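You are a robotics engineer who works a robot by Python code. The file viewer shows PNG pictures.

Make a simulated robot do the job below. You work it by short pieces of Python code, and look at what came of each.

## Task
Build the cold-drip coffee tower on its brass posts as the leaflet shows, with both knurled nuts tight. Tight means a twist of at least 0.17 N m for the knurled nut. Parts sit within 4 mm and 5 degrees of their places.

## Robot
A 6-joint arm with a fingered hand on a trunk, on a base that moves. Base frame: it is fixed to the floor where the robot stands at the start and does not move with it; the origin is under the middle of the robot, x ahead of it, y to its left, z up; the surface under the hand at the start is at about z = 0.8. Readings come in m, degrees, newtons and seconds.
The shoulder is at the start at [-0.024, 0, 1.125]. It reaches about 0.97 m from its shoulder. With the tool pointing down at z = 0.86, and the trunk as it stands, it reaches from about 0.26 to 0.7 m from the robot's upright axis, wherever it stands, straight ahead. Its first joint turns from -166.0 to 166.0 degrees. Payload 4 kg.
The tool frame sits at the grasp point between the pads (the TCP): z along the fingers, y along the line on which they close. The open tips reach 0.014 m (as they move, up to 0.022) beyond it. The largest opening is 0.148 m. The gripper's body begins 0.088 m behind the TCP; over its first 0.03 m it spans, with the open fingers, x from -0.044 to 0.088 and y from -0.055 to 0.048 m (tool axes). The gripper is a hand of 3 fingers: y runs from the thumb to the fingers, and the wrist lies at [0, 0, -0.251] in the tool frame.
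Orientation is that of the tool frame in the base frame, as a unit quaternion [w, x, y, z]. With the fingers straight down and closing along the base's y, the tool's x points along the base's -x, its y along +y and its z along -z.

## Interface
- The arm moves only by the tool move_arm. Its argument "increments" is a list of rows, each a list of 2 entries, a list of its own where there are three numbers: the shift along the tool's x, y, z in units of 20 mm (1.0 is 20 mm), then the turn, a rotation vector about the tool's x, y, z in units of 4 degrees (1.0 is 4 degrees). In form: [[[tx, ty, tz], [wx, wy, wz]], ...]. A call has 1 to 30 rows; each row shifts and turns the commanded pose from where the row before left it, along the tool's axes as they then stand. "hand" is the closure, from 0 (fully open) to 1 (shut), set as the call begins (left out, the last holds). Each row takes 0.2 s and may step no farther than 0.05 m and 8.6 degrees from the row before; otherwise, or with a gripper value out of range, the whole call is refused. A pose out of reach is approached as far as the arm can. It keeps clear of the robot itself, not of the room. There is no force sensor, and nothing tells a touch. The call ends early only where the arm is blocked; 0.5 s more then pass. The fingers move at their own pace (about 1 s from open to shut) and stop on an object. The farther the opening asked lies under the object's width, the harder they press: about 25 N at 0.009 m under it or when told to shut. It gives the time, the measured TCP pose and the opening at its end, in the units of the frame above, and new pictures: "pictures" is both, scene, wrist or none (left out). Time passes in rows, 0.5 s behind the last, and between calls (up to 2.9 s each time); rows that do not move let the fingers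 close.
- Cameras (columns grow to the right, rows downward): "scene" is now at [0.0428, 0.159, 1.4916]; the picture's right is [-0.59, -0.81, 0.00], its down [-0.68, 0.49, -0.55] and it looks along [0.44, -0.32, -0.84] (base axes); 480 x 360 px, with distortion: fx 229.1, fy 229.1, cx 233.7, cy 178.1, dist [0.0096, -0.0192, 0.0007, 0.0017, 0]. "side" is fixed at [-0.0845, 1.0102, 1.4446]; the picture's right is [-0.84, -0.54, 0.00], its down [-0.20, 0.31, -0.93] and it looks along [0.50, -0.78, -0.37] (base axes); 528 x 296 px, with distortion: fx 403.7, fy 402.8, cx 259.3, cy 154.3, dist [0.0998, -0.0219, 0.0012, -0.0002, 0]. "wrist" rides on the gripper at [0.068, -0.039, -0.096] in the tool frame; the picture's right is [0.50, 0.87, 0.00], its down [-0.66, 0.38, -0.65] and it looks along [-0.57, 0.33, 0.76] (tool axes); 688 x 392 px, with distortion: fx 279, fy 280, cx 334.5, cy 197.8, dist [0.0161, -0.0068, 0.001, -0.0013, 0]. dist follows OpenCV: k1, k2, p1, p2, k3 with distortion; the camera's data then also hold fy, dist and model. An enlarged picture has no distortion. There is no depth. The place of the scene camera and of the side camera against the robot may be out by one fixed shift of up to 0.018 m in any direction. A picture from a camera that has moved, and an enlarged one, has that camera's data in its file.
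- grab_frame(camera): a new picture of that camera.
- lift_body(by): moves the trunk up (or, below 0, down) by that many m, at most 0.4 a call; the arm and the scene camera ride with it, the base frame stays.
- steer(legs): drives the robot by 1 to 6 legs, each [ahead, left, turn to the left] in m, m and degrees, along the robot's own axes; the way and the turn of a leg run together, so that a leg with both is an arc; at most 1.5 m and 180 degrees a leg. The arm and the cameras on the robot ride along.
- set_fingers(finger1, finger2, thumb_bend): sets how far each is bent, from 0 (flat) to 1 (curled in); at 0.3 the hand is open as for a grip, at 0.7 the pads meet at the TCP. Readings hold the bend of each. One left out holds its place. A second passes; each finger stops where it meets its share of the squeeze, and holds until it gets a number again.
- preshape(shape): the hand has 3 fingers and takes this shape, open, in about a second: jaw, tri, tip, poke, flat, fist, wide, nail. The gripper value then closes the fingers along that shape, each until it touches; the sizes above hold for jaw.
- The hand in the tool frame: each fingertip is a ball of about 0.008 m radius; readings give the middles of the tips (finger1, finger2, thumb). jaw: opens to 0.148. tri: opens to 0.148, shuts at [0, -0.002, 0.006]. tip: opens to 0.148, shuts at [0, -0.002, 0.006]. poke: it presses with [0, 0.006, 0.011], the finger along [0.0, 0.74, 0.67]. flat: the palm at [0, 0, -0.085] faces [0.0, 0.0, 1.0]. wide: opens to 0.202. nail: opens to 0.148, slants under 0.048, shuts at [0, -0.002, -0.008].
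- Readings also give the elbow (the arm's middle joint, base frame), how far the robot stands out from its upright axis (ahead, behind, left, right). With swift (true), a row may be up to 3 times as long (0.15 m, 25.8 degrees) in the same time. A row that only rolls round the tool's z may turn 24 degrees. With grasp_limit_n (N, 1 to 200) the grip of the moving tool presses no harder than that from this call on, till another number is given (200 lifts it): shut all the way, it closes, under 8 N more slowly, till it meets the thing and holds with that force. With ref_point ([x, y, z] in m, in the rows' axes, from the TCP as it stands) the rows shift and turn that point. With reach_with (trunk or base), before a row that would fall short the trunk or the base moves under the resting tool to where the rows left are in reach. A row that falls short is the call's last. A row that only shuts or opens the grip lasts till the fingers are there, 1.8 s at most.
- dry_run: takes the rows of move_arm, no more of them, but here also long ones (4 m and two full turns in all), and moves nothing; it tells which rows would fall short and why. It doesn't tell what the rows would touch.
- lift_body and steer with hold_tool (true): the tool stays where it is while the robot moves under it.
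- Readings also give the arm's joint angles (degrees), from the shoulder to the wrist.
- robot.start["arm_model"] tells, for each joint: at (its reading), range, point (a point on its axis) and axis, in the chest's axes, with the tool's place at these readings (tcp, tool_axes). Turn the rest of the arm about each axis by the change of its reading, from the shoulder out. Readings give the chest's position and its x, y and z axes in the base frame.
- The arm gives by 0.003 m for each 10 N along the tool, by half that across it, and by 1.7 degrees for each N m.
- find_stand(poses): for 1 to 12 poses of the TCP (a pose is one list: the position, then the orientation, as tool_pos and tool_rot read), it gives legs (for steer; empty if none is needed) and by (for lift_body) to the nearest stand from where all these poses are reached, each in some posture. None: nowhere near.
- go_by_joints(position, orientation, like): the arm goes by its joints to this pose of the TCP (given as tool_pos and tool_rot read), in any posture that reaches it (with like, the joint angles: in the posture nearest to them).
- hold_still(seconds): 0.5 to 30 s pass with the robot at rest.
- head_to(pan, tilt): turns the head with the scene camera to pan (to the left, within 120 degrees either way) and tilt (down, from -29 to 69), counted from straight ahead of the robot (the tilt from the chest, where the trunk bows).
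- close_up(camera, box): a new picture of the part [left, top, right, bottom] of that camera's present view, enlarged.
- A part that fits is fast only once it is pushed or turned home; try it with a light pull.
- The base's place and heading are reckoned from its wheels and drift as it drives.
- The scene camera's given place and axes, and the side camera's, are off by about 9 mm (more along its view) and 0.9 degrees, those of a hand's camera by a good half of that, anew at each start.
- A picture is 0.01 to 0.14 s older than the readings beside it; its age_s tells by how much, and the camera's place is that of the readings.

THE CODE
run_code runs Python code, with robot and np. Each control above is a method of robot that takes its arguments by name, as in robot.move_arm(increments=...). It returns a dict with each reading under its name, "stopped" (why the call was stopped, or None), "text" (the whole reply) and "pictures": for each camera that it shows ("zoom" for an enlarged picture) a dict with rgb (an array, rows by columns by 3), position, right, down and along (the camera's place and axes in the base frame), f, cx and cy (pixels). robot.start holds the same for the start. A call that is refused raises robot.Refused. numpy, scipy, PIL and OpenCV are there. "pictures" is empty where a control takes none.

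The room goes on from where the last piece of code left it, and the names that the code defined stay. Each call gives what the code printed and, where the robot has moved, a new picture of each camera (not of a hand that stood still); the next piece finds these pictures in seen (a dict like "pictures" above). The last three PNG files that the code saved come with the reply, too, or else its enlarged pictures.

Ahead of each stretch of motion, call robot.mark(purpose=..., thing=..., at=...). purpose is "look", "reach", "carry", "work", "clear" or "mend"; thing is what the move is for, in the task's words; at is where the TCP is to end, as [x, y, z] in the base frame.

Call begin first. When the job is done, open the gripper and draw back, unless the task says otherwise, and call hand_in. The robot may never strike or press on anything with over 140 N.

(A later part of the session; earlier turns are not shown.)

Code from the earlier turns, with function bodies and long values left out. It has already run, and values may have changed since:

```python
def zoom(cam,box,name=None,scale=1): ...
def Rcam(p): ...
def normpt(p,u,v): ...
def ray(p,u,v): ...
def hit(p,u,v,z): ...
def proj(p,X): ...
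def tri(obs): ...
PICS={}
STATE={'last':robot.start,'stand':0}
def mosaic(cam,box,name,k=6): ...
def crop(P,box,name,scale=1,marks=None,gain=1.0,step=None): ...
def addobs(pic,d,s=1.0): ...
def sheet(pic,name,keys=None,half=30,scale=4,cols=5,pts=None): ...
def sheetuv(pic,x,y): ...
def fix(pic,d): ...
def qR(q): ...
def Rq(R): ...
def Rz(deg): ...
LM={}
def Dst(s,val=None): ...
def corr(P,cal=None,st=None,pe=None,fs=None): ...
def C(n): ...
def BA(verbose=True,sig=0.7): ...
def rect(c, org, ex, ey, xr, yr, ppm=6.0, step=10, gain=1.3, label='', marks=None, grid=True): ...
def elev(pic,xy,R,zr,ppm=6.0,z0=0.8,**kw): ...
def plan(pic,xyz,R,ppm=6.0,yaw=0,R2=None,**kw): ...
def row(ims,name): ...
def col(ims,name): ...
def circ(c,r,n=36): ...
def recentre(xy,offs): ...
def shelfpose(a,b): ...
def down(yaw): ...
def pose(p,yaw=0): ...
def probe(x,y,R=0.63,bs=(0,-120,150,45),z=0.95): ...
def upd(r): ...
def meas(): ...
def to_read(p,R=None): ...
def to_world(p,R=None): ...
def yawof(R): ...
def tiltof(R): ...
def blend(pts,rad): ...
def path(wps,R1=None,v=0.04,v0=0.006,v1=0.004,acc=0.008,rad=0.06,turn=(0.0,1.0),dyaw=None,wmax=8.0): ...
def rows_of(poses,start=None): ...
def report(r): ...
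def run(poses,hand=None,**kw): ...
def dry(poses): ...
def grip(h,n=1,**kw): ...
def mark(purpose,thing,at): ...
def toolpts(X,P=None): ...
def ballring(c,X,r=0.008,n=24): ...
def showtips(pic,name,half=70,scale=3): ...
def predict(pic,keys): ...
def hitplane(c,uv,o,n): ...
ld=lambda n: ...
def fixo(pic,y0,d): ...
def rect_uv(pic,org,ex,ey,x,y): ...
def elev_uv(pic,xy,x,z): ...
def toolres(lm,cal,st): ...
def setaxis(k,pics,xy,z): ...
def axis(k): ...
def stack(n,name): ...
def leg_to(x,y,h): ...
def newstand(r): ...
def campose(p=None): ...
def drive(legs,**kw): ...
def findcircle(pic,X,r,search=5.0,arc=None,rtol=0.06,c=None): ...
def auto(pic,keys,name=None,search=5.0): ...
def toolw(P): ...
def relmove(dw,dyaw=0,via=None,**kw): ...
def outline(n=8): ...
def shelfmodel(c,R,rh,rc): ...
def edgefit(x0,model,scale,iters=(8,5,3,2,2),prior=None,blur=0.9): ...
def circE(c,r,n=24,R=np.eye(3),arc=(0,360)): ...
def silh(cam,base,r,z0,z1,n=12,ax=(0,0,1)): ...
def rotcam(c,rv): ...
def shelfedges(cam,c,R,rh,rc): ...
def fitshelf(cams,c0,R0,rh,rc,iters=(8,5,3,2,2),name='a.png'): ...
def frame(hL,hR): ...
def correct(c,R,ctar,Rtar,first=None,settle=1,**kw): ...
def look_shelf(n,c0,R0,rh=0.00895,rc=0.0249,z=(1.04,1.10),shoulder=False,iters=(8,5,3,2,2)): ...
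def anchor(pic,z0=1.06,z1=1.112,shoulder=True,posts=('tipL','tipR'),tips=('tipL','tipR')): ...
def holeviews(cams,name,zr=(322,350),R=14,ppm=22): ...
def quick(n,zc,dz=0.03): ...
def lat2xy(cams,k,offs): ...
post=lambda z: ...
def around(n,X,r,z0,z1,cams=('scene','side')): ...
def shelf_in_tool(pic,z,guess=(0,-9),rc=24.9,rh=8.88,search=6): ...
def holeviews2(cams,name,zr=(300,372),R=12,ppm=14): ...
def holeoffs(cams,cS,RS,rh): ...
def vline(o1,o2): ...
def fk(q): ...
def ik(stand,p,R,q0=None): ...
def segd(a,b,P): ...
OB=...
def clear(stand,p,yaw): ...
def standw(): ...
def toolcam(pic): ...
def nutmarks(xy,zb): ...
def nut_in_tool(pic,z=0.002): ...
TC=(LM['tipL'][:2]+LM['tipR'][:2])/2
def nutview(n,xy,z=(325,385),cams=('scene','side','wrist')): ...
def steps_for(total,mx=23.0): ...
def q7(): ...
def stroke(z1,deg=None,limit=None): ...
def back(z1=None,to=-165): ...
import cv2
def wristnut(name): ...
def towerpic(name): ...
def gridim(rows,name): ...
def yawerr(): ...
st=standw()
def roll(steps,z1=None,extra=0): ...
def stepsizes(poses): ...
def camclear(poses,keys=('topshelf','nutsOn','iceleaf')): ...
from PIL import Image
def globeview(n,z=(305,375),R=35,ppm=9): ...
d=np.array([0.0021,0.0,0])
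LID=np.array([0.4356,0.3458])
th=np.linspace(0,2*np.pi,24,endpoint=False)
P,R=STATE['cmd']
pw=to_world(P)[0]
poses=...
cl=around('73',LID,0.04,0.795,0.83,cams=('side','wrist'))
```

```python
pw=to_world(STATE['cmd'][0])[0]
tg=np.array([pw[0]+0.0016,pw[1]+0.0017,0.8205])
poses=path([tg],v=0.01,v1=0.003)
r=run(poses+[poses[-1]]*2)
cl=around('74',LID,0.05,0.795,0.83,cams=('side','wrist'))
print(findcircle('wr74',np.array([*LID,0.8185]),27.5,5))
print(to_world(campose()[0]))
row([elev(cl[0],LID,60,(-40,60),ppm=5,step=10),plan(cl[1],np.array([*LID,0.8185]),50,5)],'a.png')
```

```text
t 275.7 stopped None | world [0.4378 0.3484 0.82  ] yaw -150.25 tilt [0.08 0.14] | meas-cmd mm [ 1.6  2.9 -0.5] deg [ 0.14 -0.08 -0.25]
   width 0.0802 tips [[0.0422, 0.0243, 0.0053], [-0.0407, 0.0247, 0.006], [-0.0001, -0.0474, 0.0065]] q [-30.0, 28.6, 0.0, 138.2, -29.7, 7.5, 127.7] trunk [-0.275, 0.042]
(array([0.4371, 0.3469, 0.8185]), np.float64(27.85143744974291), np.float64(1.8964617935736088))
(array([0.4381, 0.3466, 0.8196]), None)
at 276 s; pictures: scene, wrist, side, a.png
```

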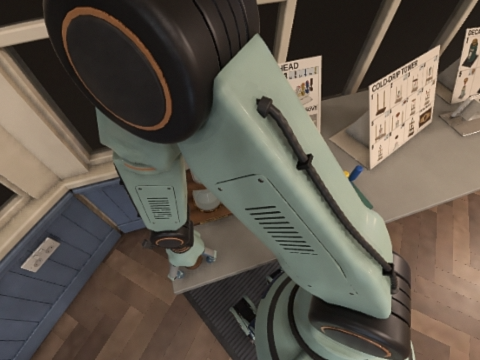

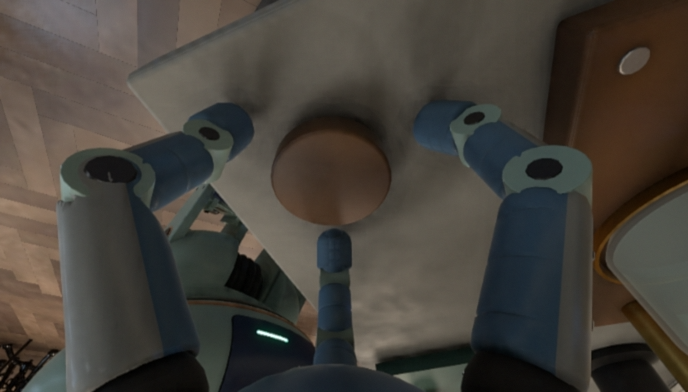

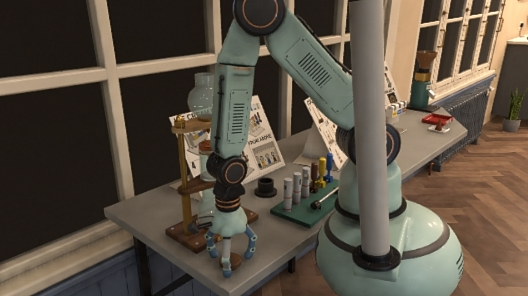

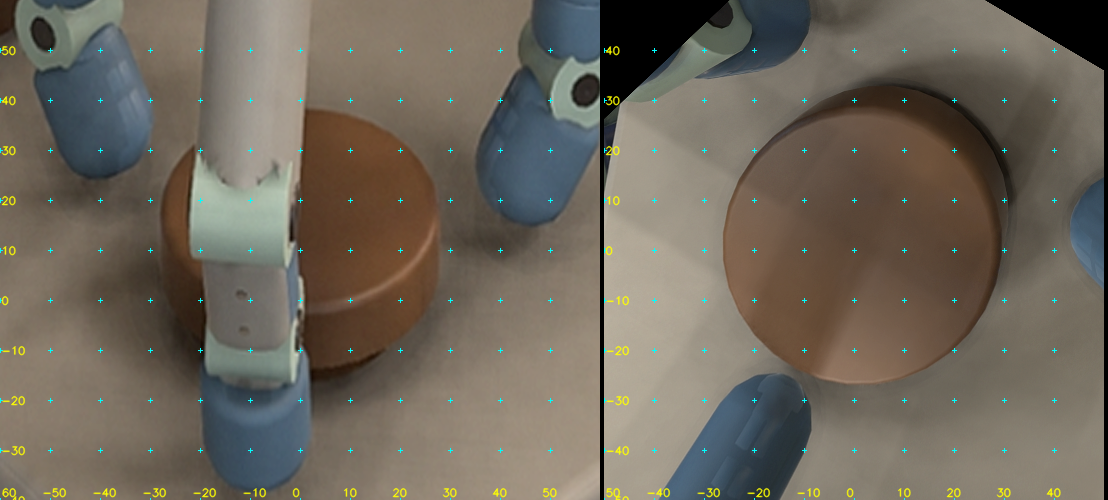

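```python
P,R=STATE['cmd']
p2=P+np.array([-0.0007,-0.0003,-0.0015])
r=run([(p2,R),(p2,R)])
r=grip(1.0,n=2,grasp_limit_n=12)
cl=around('75',LID,0.05,0.795,0.83,cams=('side','wrist'))
print(findcircle('wr75',np.array([*LID,0.8185]),27.5,5))
print(to_world(campose()[0]))
row([elev(cl[0],LID,60,(-40,60),ppm=5,step=10),plan(cl[1],np.array([*LID,0.8185]),50,5)],'a.png')
```

```text
t 276.2 stopped None | world [0.4365 0.3481 0.8179] yaw -150.14 tilt [0.08 0.14] | meas-cmd mm [ 1.   2.9 -1.1] deg [ 0.14 -0.08 -0.14]
   width 0.0802 tips [[0.0422, 0.0243, 0.0053], [-0.0407, 0.0247, 0.006], [-0.0001, -0.0474, 0.0065]] q [-29.9, 29.0, 0.0, 138.3, -31.3, 7.1, 129.2] trunk [-0.275, 0.042]
t 278.3 stopped None | world [0.4364 0.348  0.818 ] yaw -150.25 tilt [0.08 0.14] | meas-cmd mm [ 0.9  2.8 -1. ] deg [ 0.14 -0.08 -0.25]
   width 0.0503 tips [[0.0293, 0.0175, 0.0054], [-0.0282, 0.0166, 0.0064], [0.0002, -0.0322, 0.0063]] q [-29.9, 29.0, 0.0, 138.3, -31.3, 7.1, 129.2] trunk [-0.275, 0.042]
(array([0.4383, 0.3448, 0.8185]), np.float64(27.492447615072713), np.float64(1.7732340151005912))
(array([0.438 , 0.3465, 0.8173]), None)
at 278 s; pictures: scene, wrist, side, a.png
```

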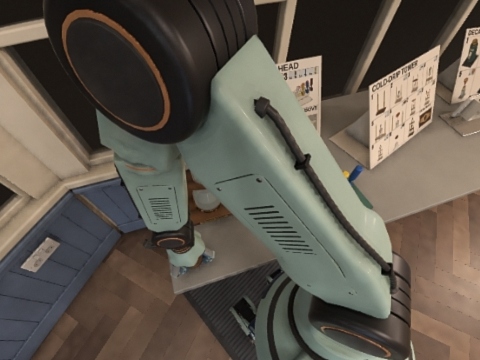

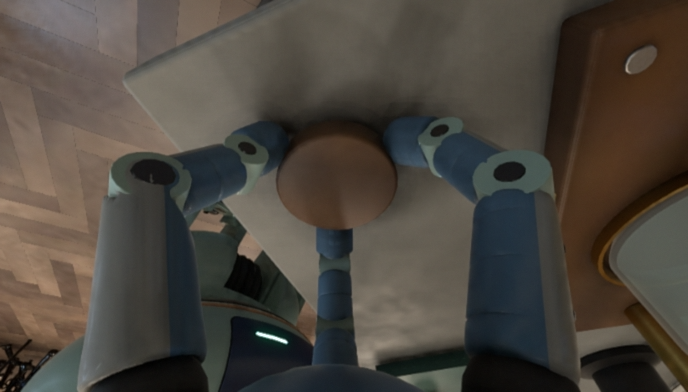

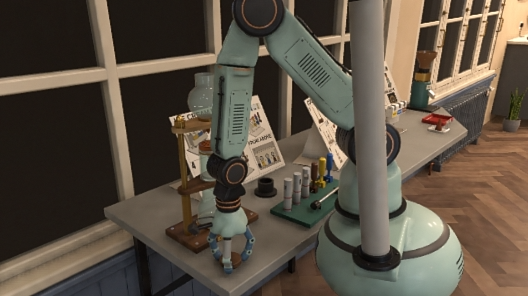

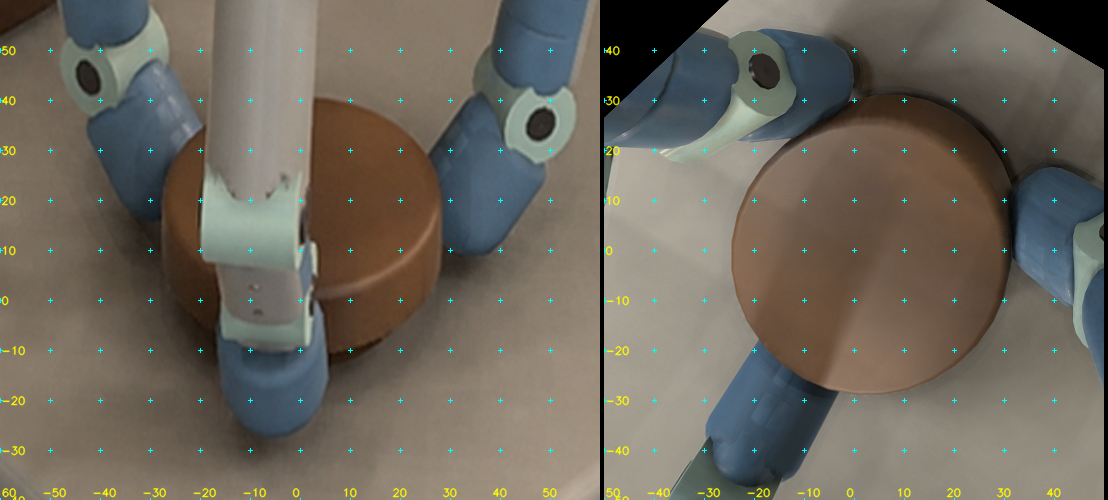

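```python
mark('carry','lid',[*TC,1.2635])
pw=to_world(STATE['cmd'][0])[0]
poses=path([pw+np.array([0,0,0.33]),np.array([0.47,0.32,1.305]),np.array([0.5862,0.2266,1.31]),np.array([0.5862,0.2266,1.277])],down(210),v=0.036,v0=0.003,v1=0.003,acc=0.005,rad=0.05)
print([np.round(to_world(p)[0],3).tolist() for p,_ in poses]); dry(poses)
r=run(poses+[poses[-1]]*2)
def lidview(n,z=(420,490),R=40,ppm=8,cams=('scene','side')):
    cs=around(n,TC,0.05,1.20,1.29,cams=cams)
    row([elev(c,TC,R,z,ppm=ppm,step=5) for c in cs],'a.png')
    print('meas',np.round(to_world(campose()[0])[0],4),'cmd',np.round(to_world(STATE['cmd'][0])[0],4))
    return cs
cs=lidview('76',z=(410,500))
```

```text
[[0.436, 0.345, 0.824], [0.436, 0.345, 0.834], [0.436, 0.345, 0.848], [0.436, 0.345, 0.867], [0.436, 0.345, 0.891], [0.436, 0.345, 0.919], [0.436, 0.345, 0.952], [0.436, 0.345, 0.987], [0.436, 0.345, 1.021], [0.436, 0.345, 1.056], [0.436, 0.345, 1.09], [0.436, 0.345, 1.125], [0.439, 0.342, 1.159], [0.445, 0.338, 1.193], [0.453, 0.333, 1.227], [0.46, 0.327, 1.26], [0.474, 0.317, 1.29], [0.498, 0.298, 1.305], [0.523, 0.277, 1.307], [0.545, 0.26, 1.308], [0.564, 0.245, 1.307], [0.578, 0.233, 1.302], [0.585, 0.228, 1.292], [0.586, 0.227, 1.282], [0.586, 0.227, 1.277]]
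25 rows: every row is in reach
t 284.0 stopped None | world [0.588  0.2282 1.2748] yaw -150.25 tilt [0.08 0.14] | meas-cmd mm [ 1.9  1.6 -2.2] deg [ 0.14 -0.08 -0.25]
   width 0.0502 tips [[0.0296, 0.0174, 0.0063], [-0.0282, 0.0171, 0.0057], [0.0002, -0.0322, 0.0063]] q [-3.9, -3.4, 0.0, 87.3, -0.4, 88.5, 72.3] trunk [-0.275, 0.042]
meas [0.5875 0.2272 1.2752] cmd [0.5862 0.2266 1.277 ]
at 284 s; pictures: scene, wrist, side, a.png
```

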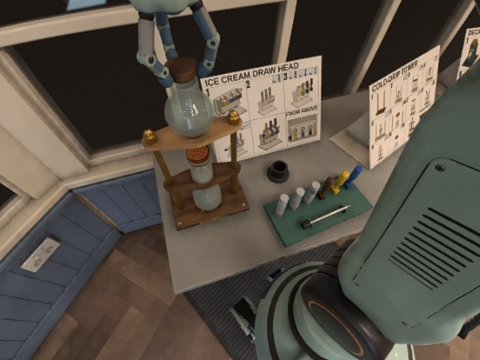

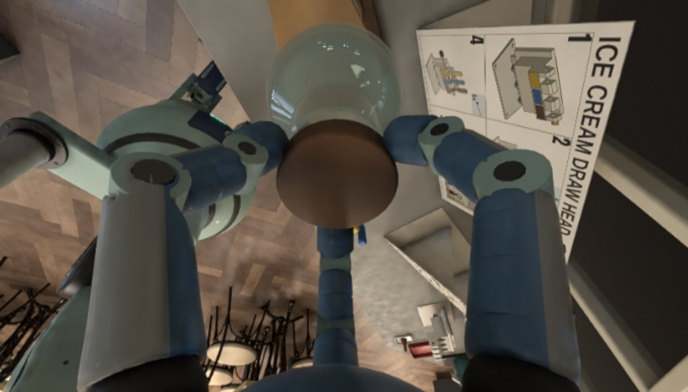

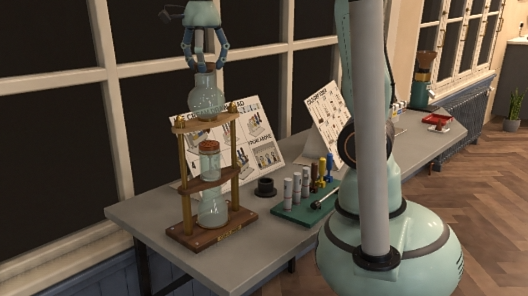

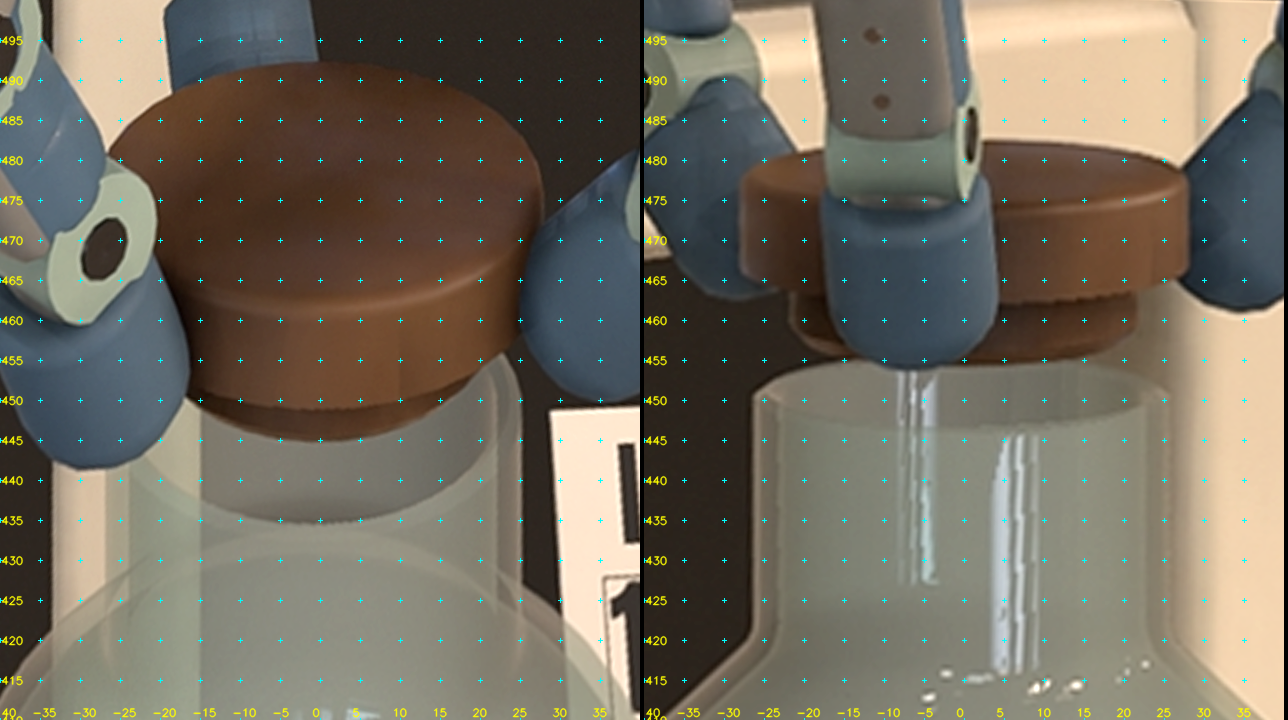

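```python
P,R=STATE['cmd']
d=np.array([-0.0004,0.0009,0])
poses=[(P+d+np.array([0,0,dz]),R) for dz in (-0.001,-0.003,-0.006,-0.009,-0.012,-0.0145,-0.016,-0.0168,-0.0168)]
r=run(poses)
cs=lidview('77',z=(410,500))
```

```text
t 285.9 stopped None | world [0.5881 0.228  1.2579] yaw -150.25 tilt [0.08 0.14] | meas-cmd mm [ 2.3  0.5 -2.3] deg [ 0.14 -0.08 -0.25]
   width 0.0502 tips [[0.0296, 0.0174, 0.0063], [-0.0282, 0.0171, 0.0057], [0.0002, -0.0322, 0.0063]] q [-3.9, -3.7, 0.0, 90.3, -0.4, 85.7, 72.4] trunk [-0.275, 0.042]
meas [0.5867 0.2273 1.2578] cmd [0.5858 0.2275 1.2602]
at 286 s; pictures: scene, wrist, side, a.png
```

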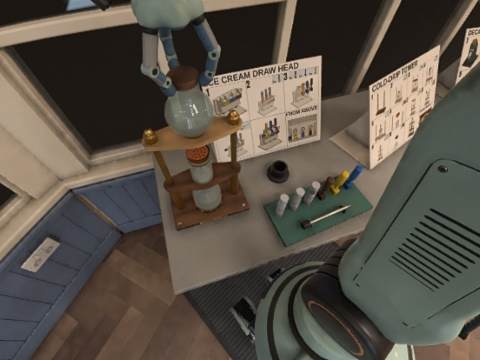

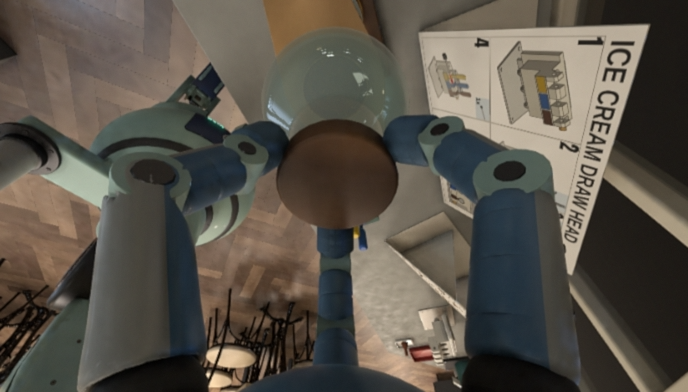

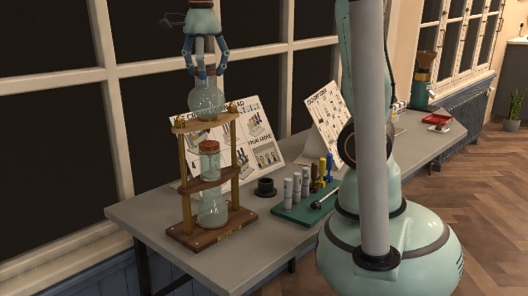

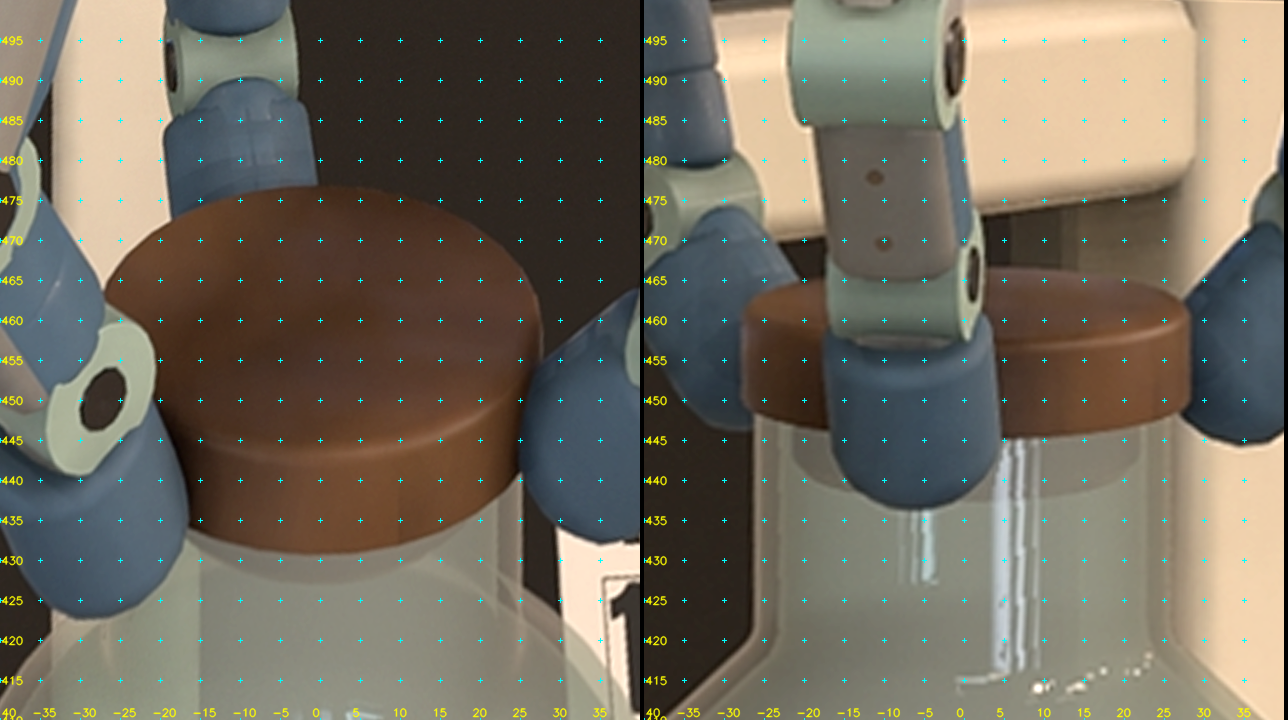

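```python
P,R=STATE['cmd']; pw=to_world(P)[0]
mark('clear','lid',[0.47,0.07,1.32])
run([(P,R),(P,R)]+path([pw+np.array([0,0,0.045])],v=0.02,v1=0.015),hand=0.46)
poses=path([np.array([0.57,0.205,1.325]),np.array([0.47,0.06,1.325])],v=0.035,v0=0.012)
dry(poses)
r=run(poses,hand=0.0)
cs=around('78',TC,0.13,0.80,1.28,cams=('scene','side'))
row([elev(c,TC,125,(-20,490),ppm=2.4,step=20) for c in cs],'a.png')
```

```text
t 288.2 stopped None | world [0.5867 0.2283 1.3027] yaw -150.14 tilt [0.08 0.14] | meas-cmd mm [ 1.   0.8 -2.5] deg [ 0.14 -0.08 -0.14]
   width 0.0797 tips [[0.0411, 0.0248, 0.0061], [-0.0412, 0.0243, 0.0063], [0.0, -0.0479, 0.0055]] q [-4.1, -3.0, 0.0, 82.1, -0.4, 93.1, 72.4] trunk [-0.275, 0.042]
9 rows: would fall short: row 8, 9 (row 8: the arm would meet the robot's body; short by 0.015 m and 0.0 degrees; no clear posture reaches the last pose from here; it does with the base 0.0 m ahead and 0.1 to the left; it does with the tool turned by [13.0, 7.0, 0.0] degrees about the base axes; with reach_with the robot looks for a place from which the rows are in reach)
t 290.2 stopped None | world [0.4869 0.0797 1.3213] yaw -150.25 tilt [0.08 0.14] | meas-cmd mm [17.1 19.5 -3.7] deg [ 0.14 -0.08 -0.25]
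   width 0.1479 tips [[0.0705, 0.0413, 0.006], [-0.071, 0.0418, 0.0066], [-0.0011, -0.0819, 0.0061]] q [25.5, -17.6, 0.0, 95.1, 3.5, 95.7, 43.5] trunk [-0.275, 0.042]
at 290 s; pictures: scene, wrist, side, a.png
```

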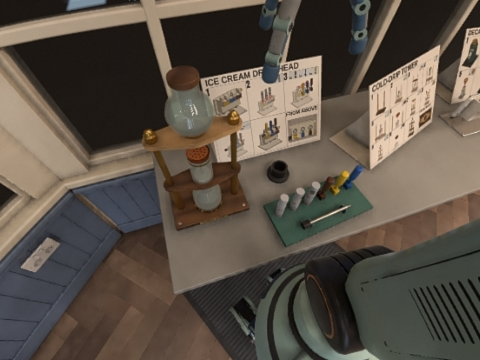

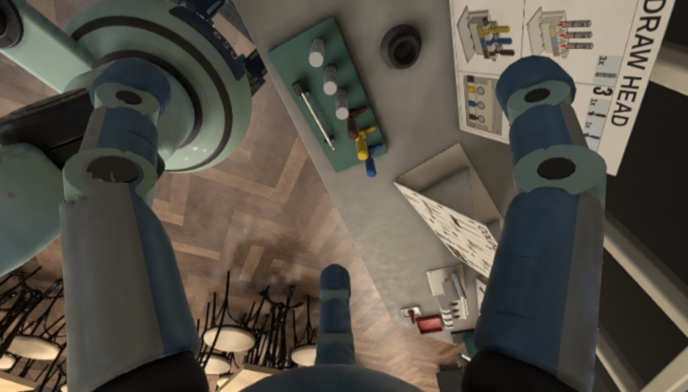

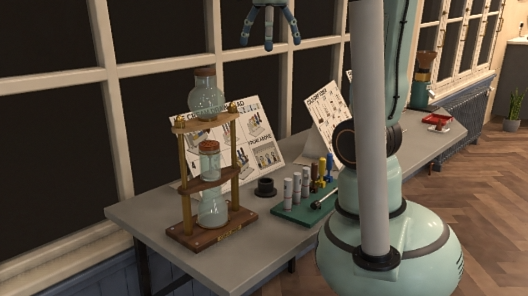

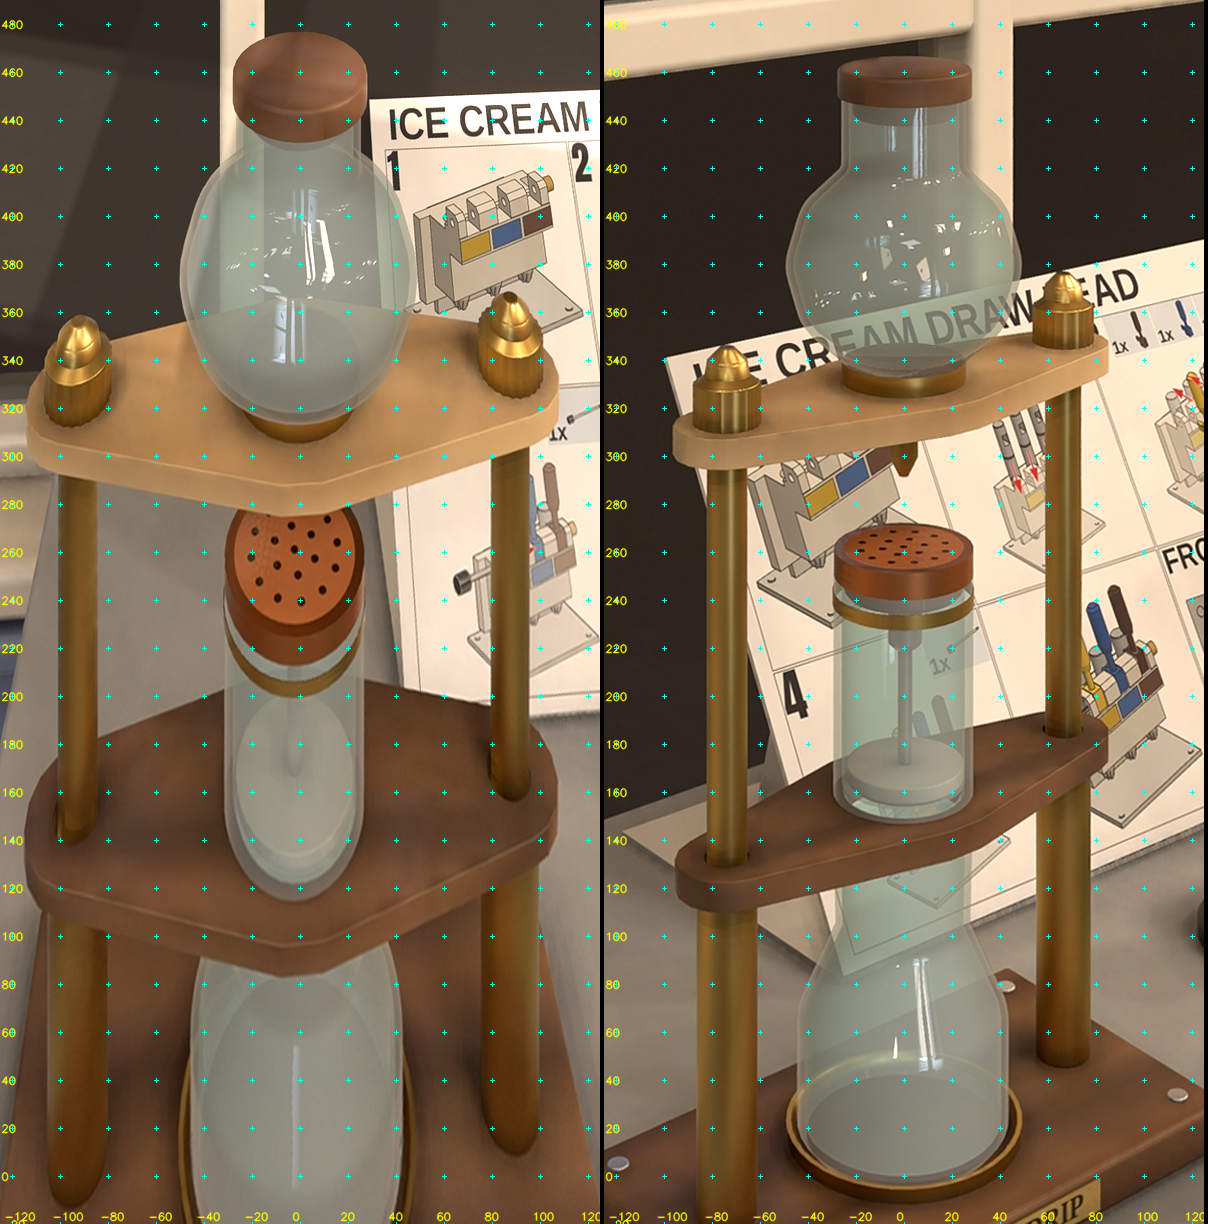

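```python
ims=[]
for z in ((420,480),(305,365),(225,285),(135,195),(-5,55)):
    ims.append([elev(c,TC,55,z,ppm=5,step=10) for c in cs])
gridim(ims,'a.png')
o=robot.close_up(camera='scene',box=[360,40,450,170])
cn=around('79R',LM['tipR'][:2],0.025,1.125,1.17); cn2=around('79L',LM['tipL'][:2],0.025,1.125,1.17)
gridim([[elev(c,LM['tipR'][:2],20,(315,370),ppm=8,step=5) for c in cn]+[elev(c,LM['tipL'][:2],20,(315,370),ppm=8,step=5) for c in cn2]],'b.png')
m=mosaic('scene',[362,40,448,170],'sc79leaf',k=6)
Image.fromarray(PICS['sc79leaf']['rgb']).resize((PICS['sc79leaf']['rgb'].shape[1]*3//2,PICS['sc79leaf']['rgb'].shape[0]*3//2),Image.LANCZOS).save('c.png')
```

```text
at 290 s; pictures: a.png, b.png, c.png
```

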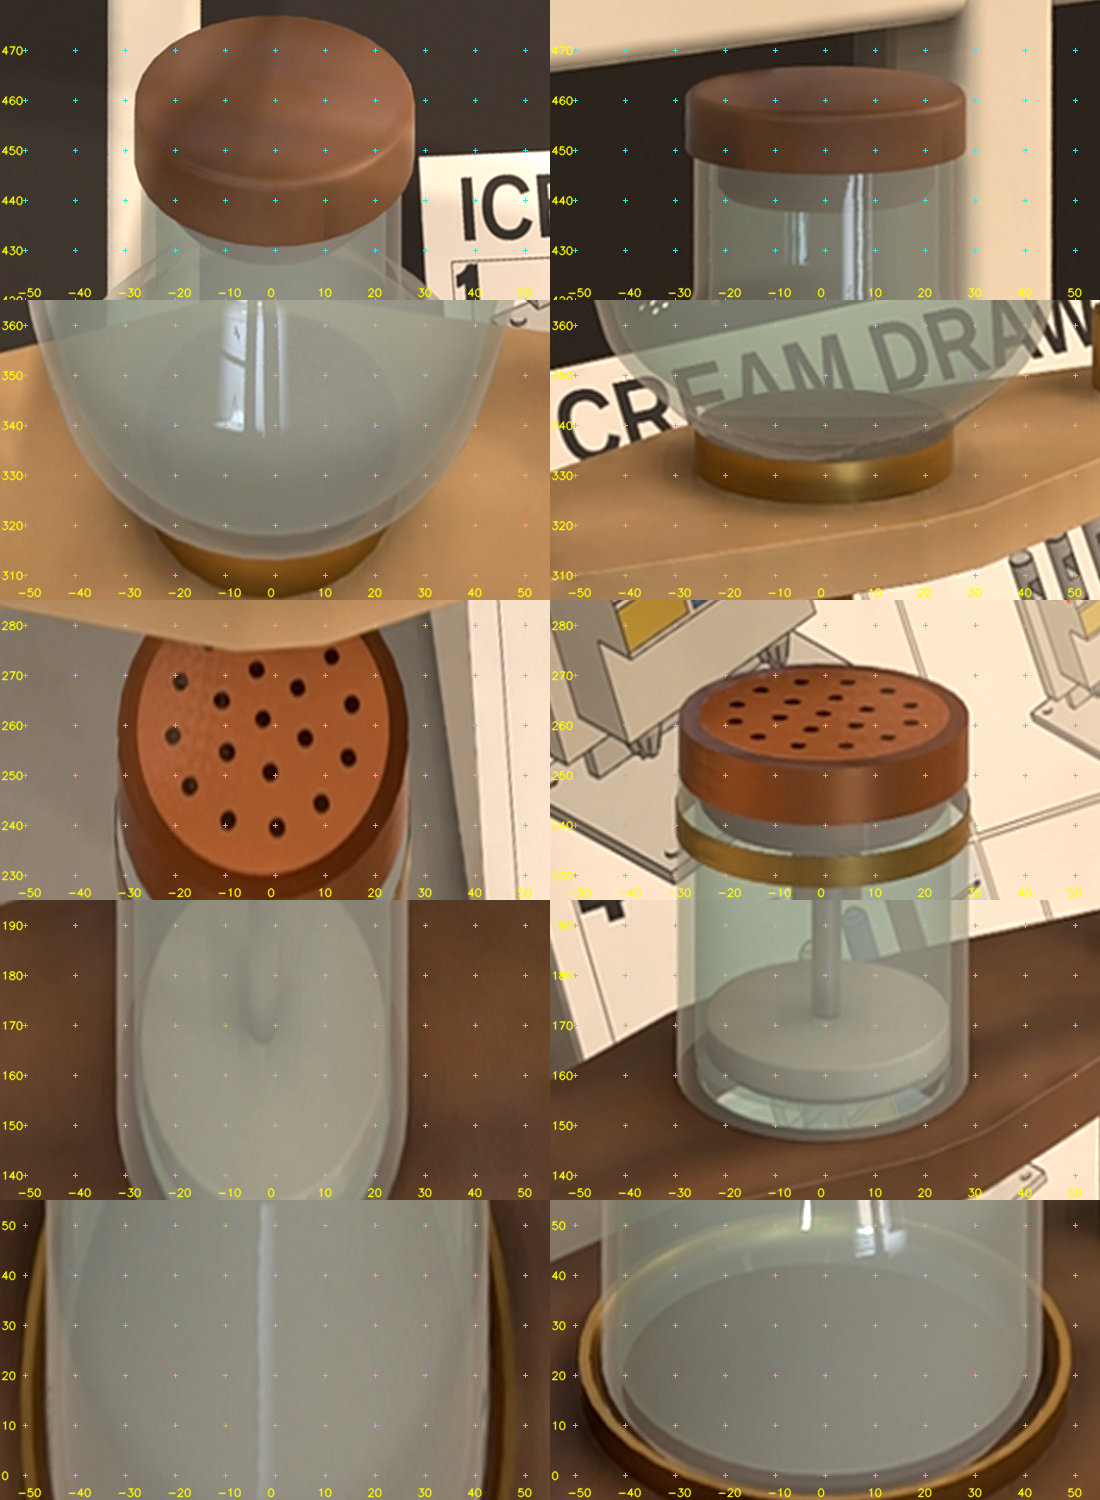

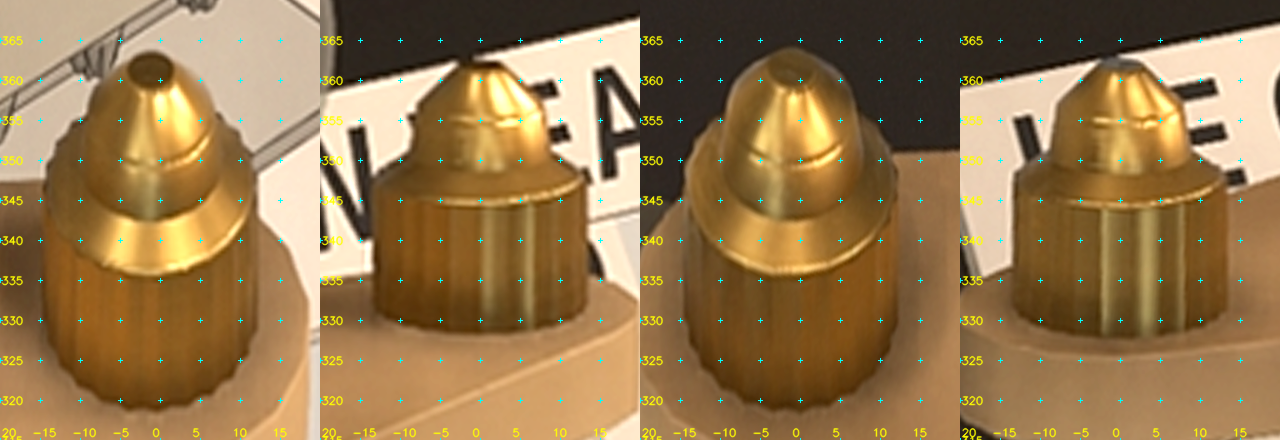

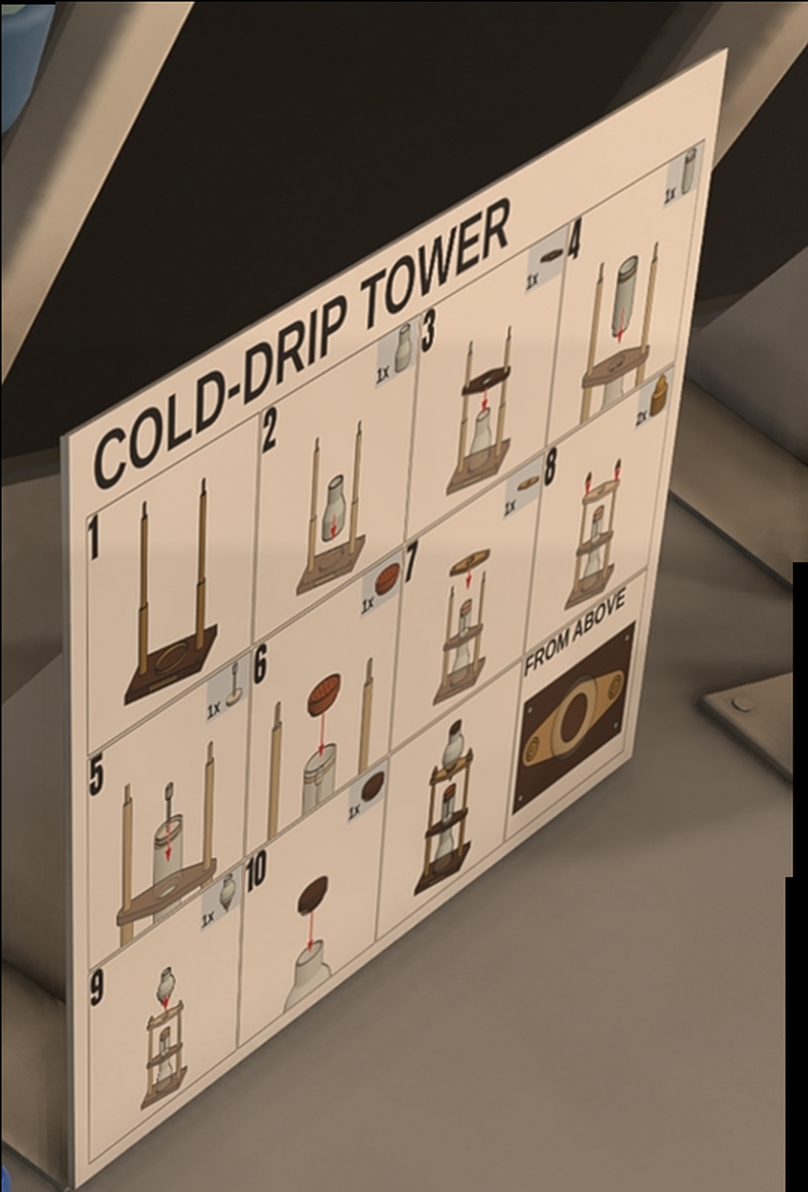

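```python
mosaic('scene',[255,135,380,255],'sc80',k=6)
c=C('sc80'); im=c['rgb'].copy()
for k in ['p1','p2','p3','hb','hu','hy','knob']:
    u=np.array(proj(c,LM[k])).ravel()
    cv2.drawMarker(im,(int(round(u[0])),int(round(u[1]))),(0,255,255),cv2.MARKER_CROSS,14,1)
Image.fromarray(im).save('a.png')
```

```text
at 290 s; pictures: a.png
```

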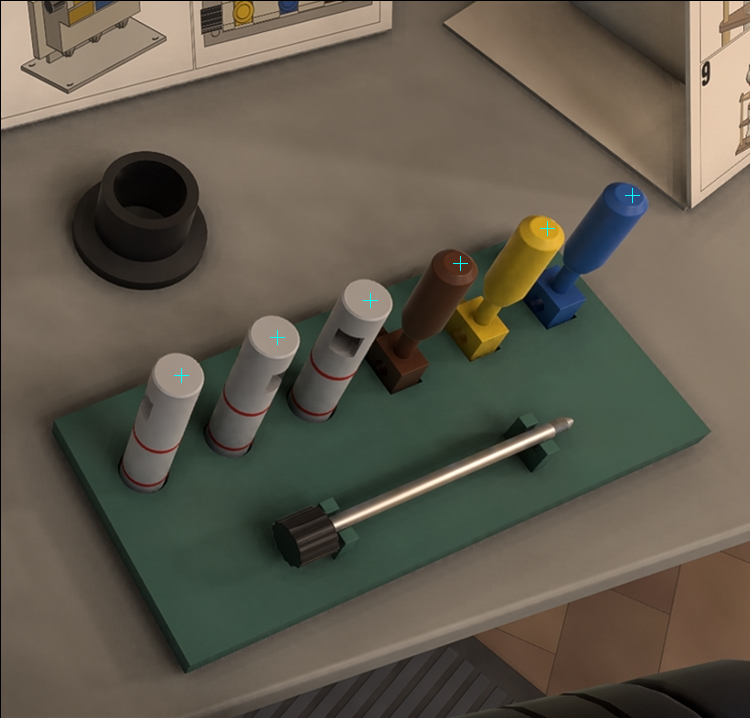

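Request:
hand_in()

```text
Handed in.
```

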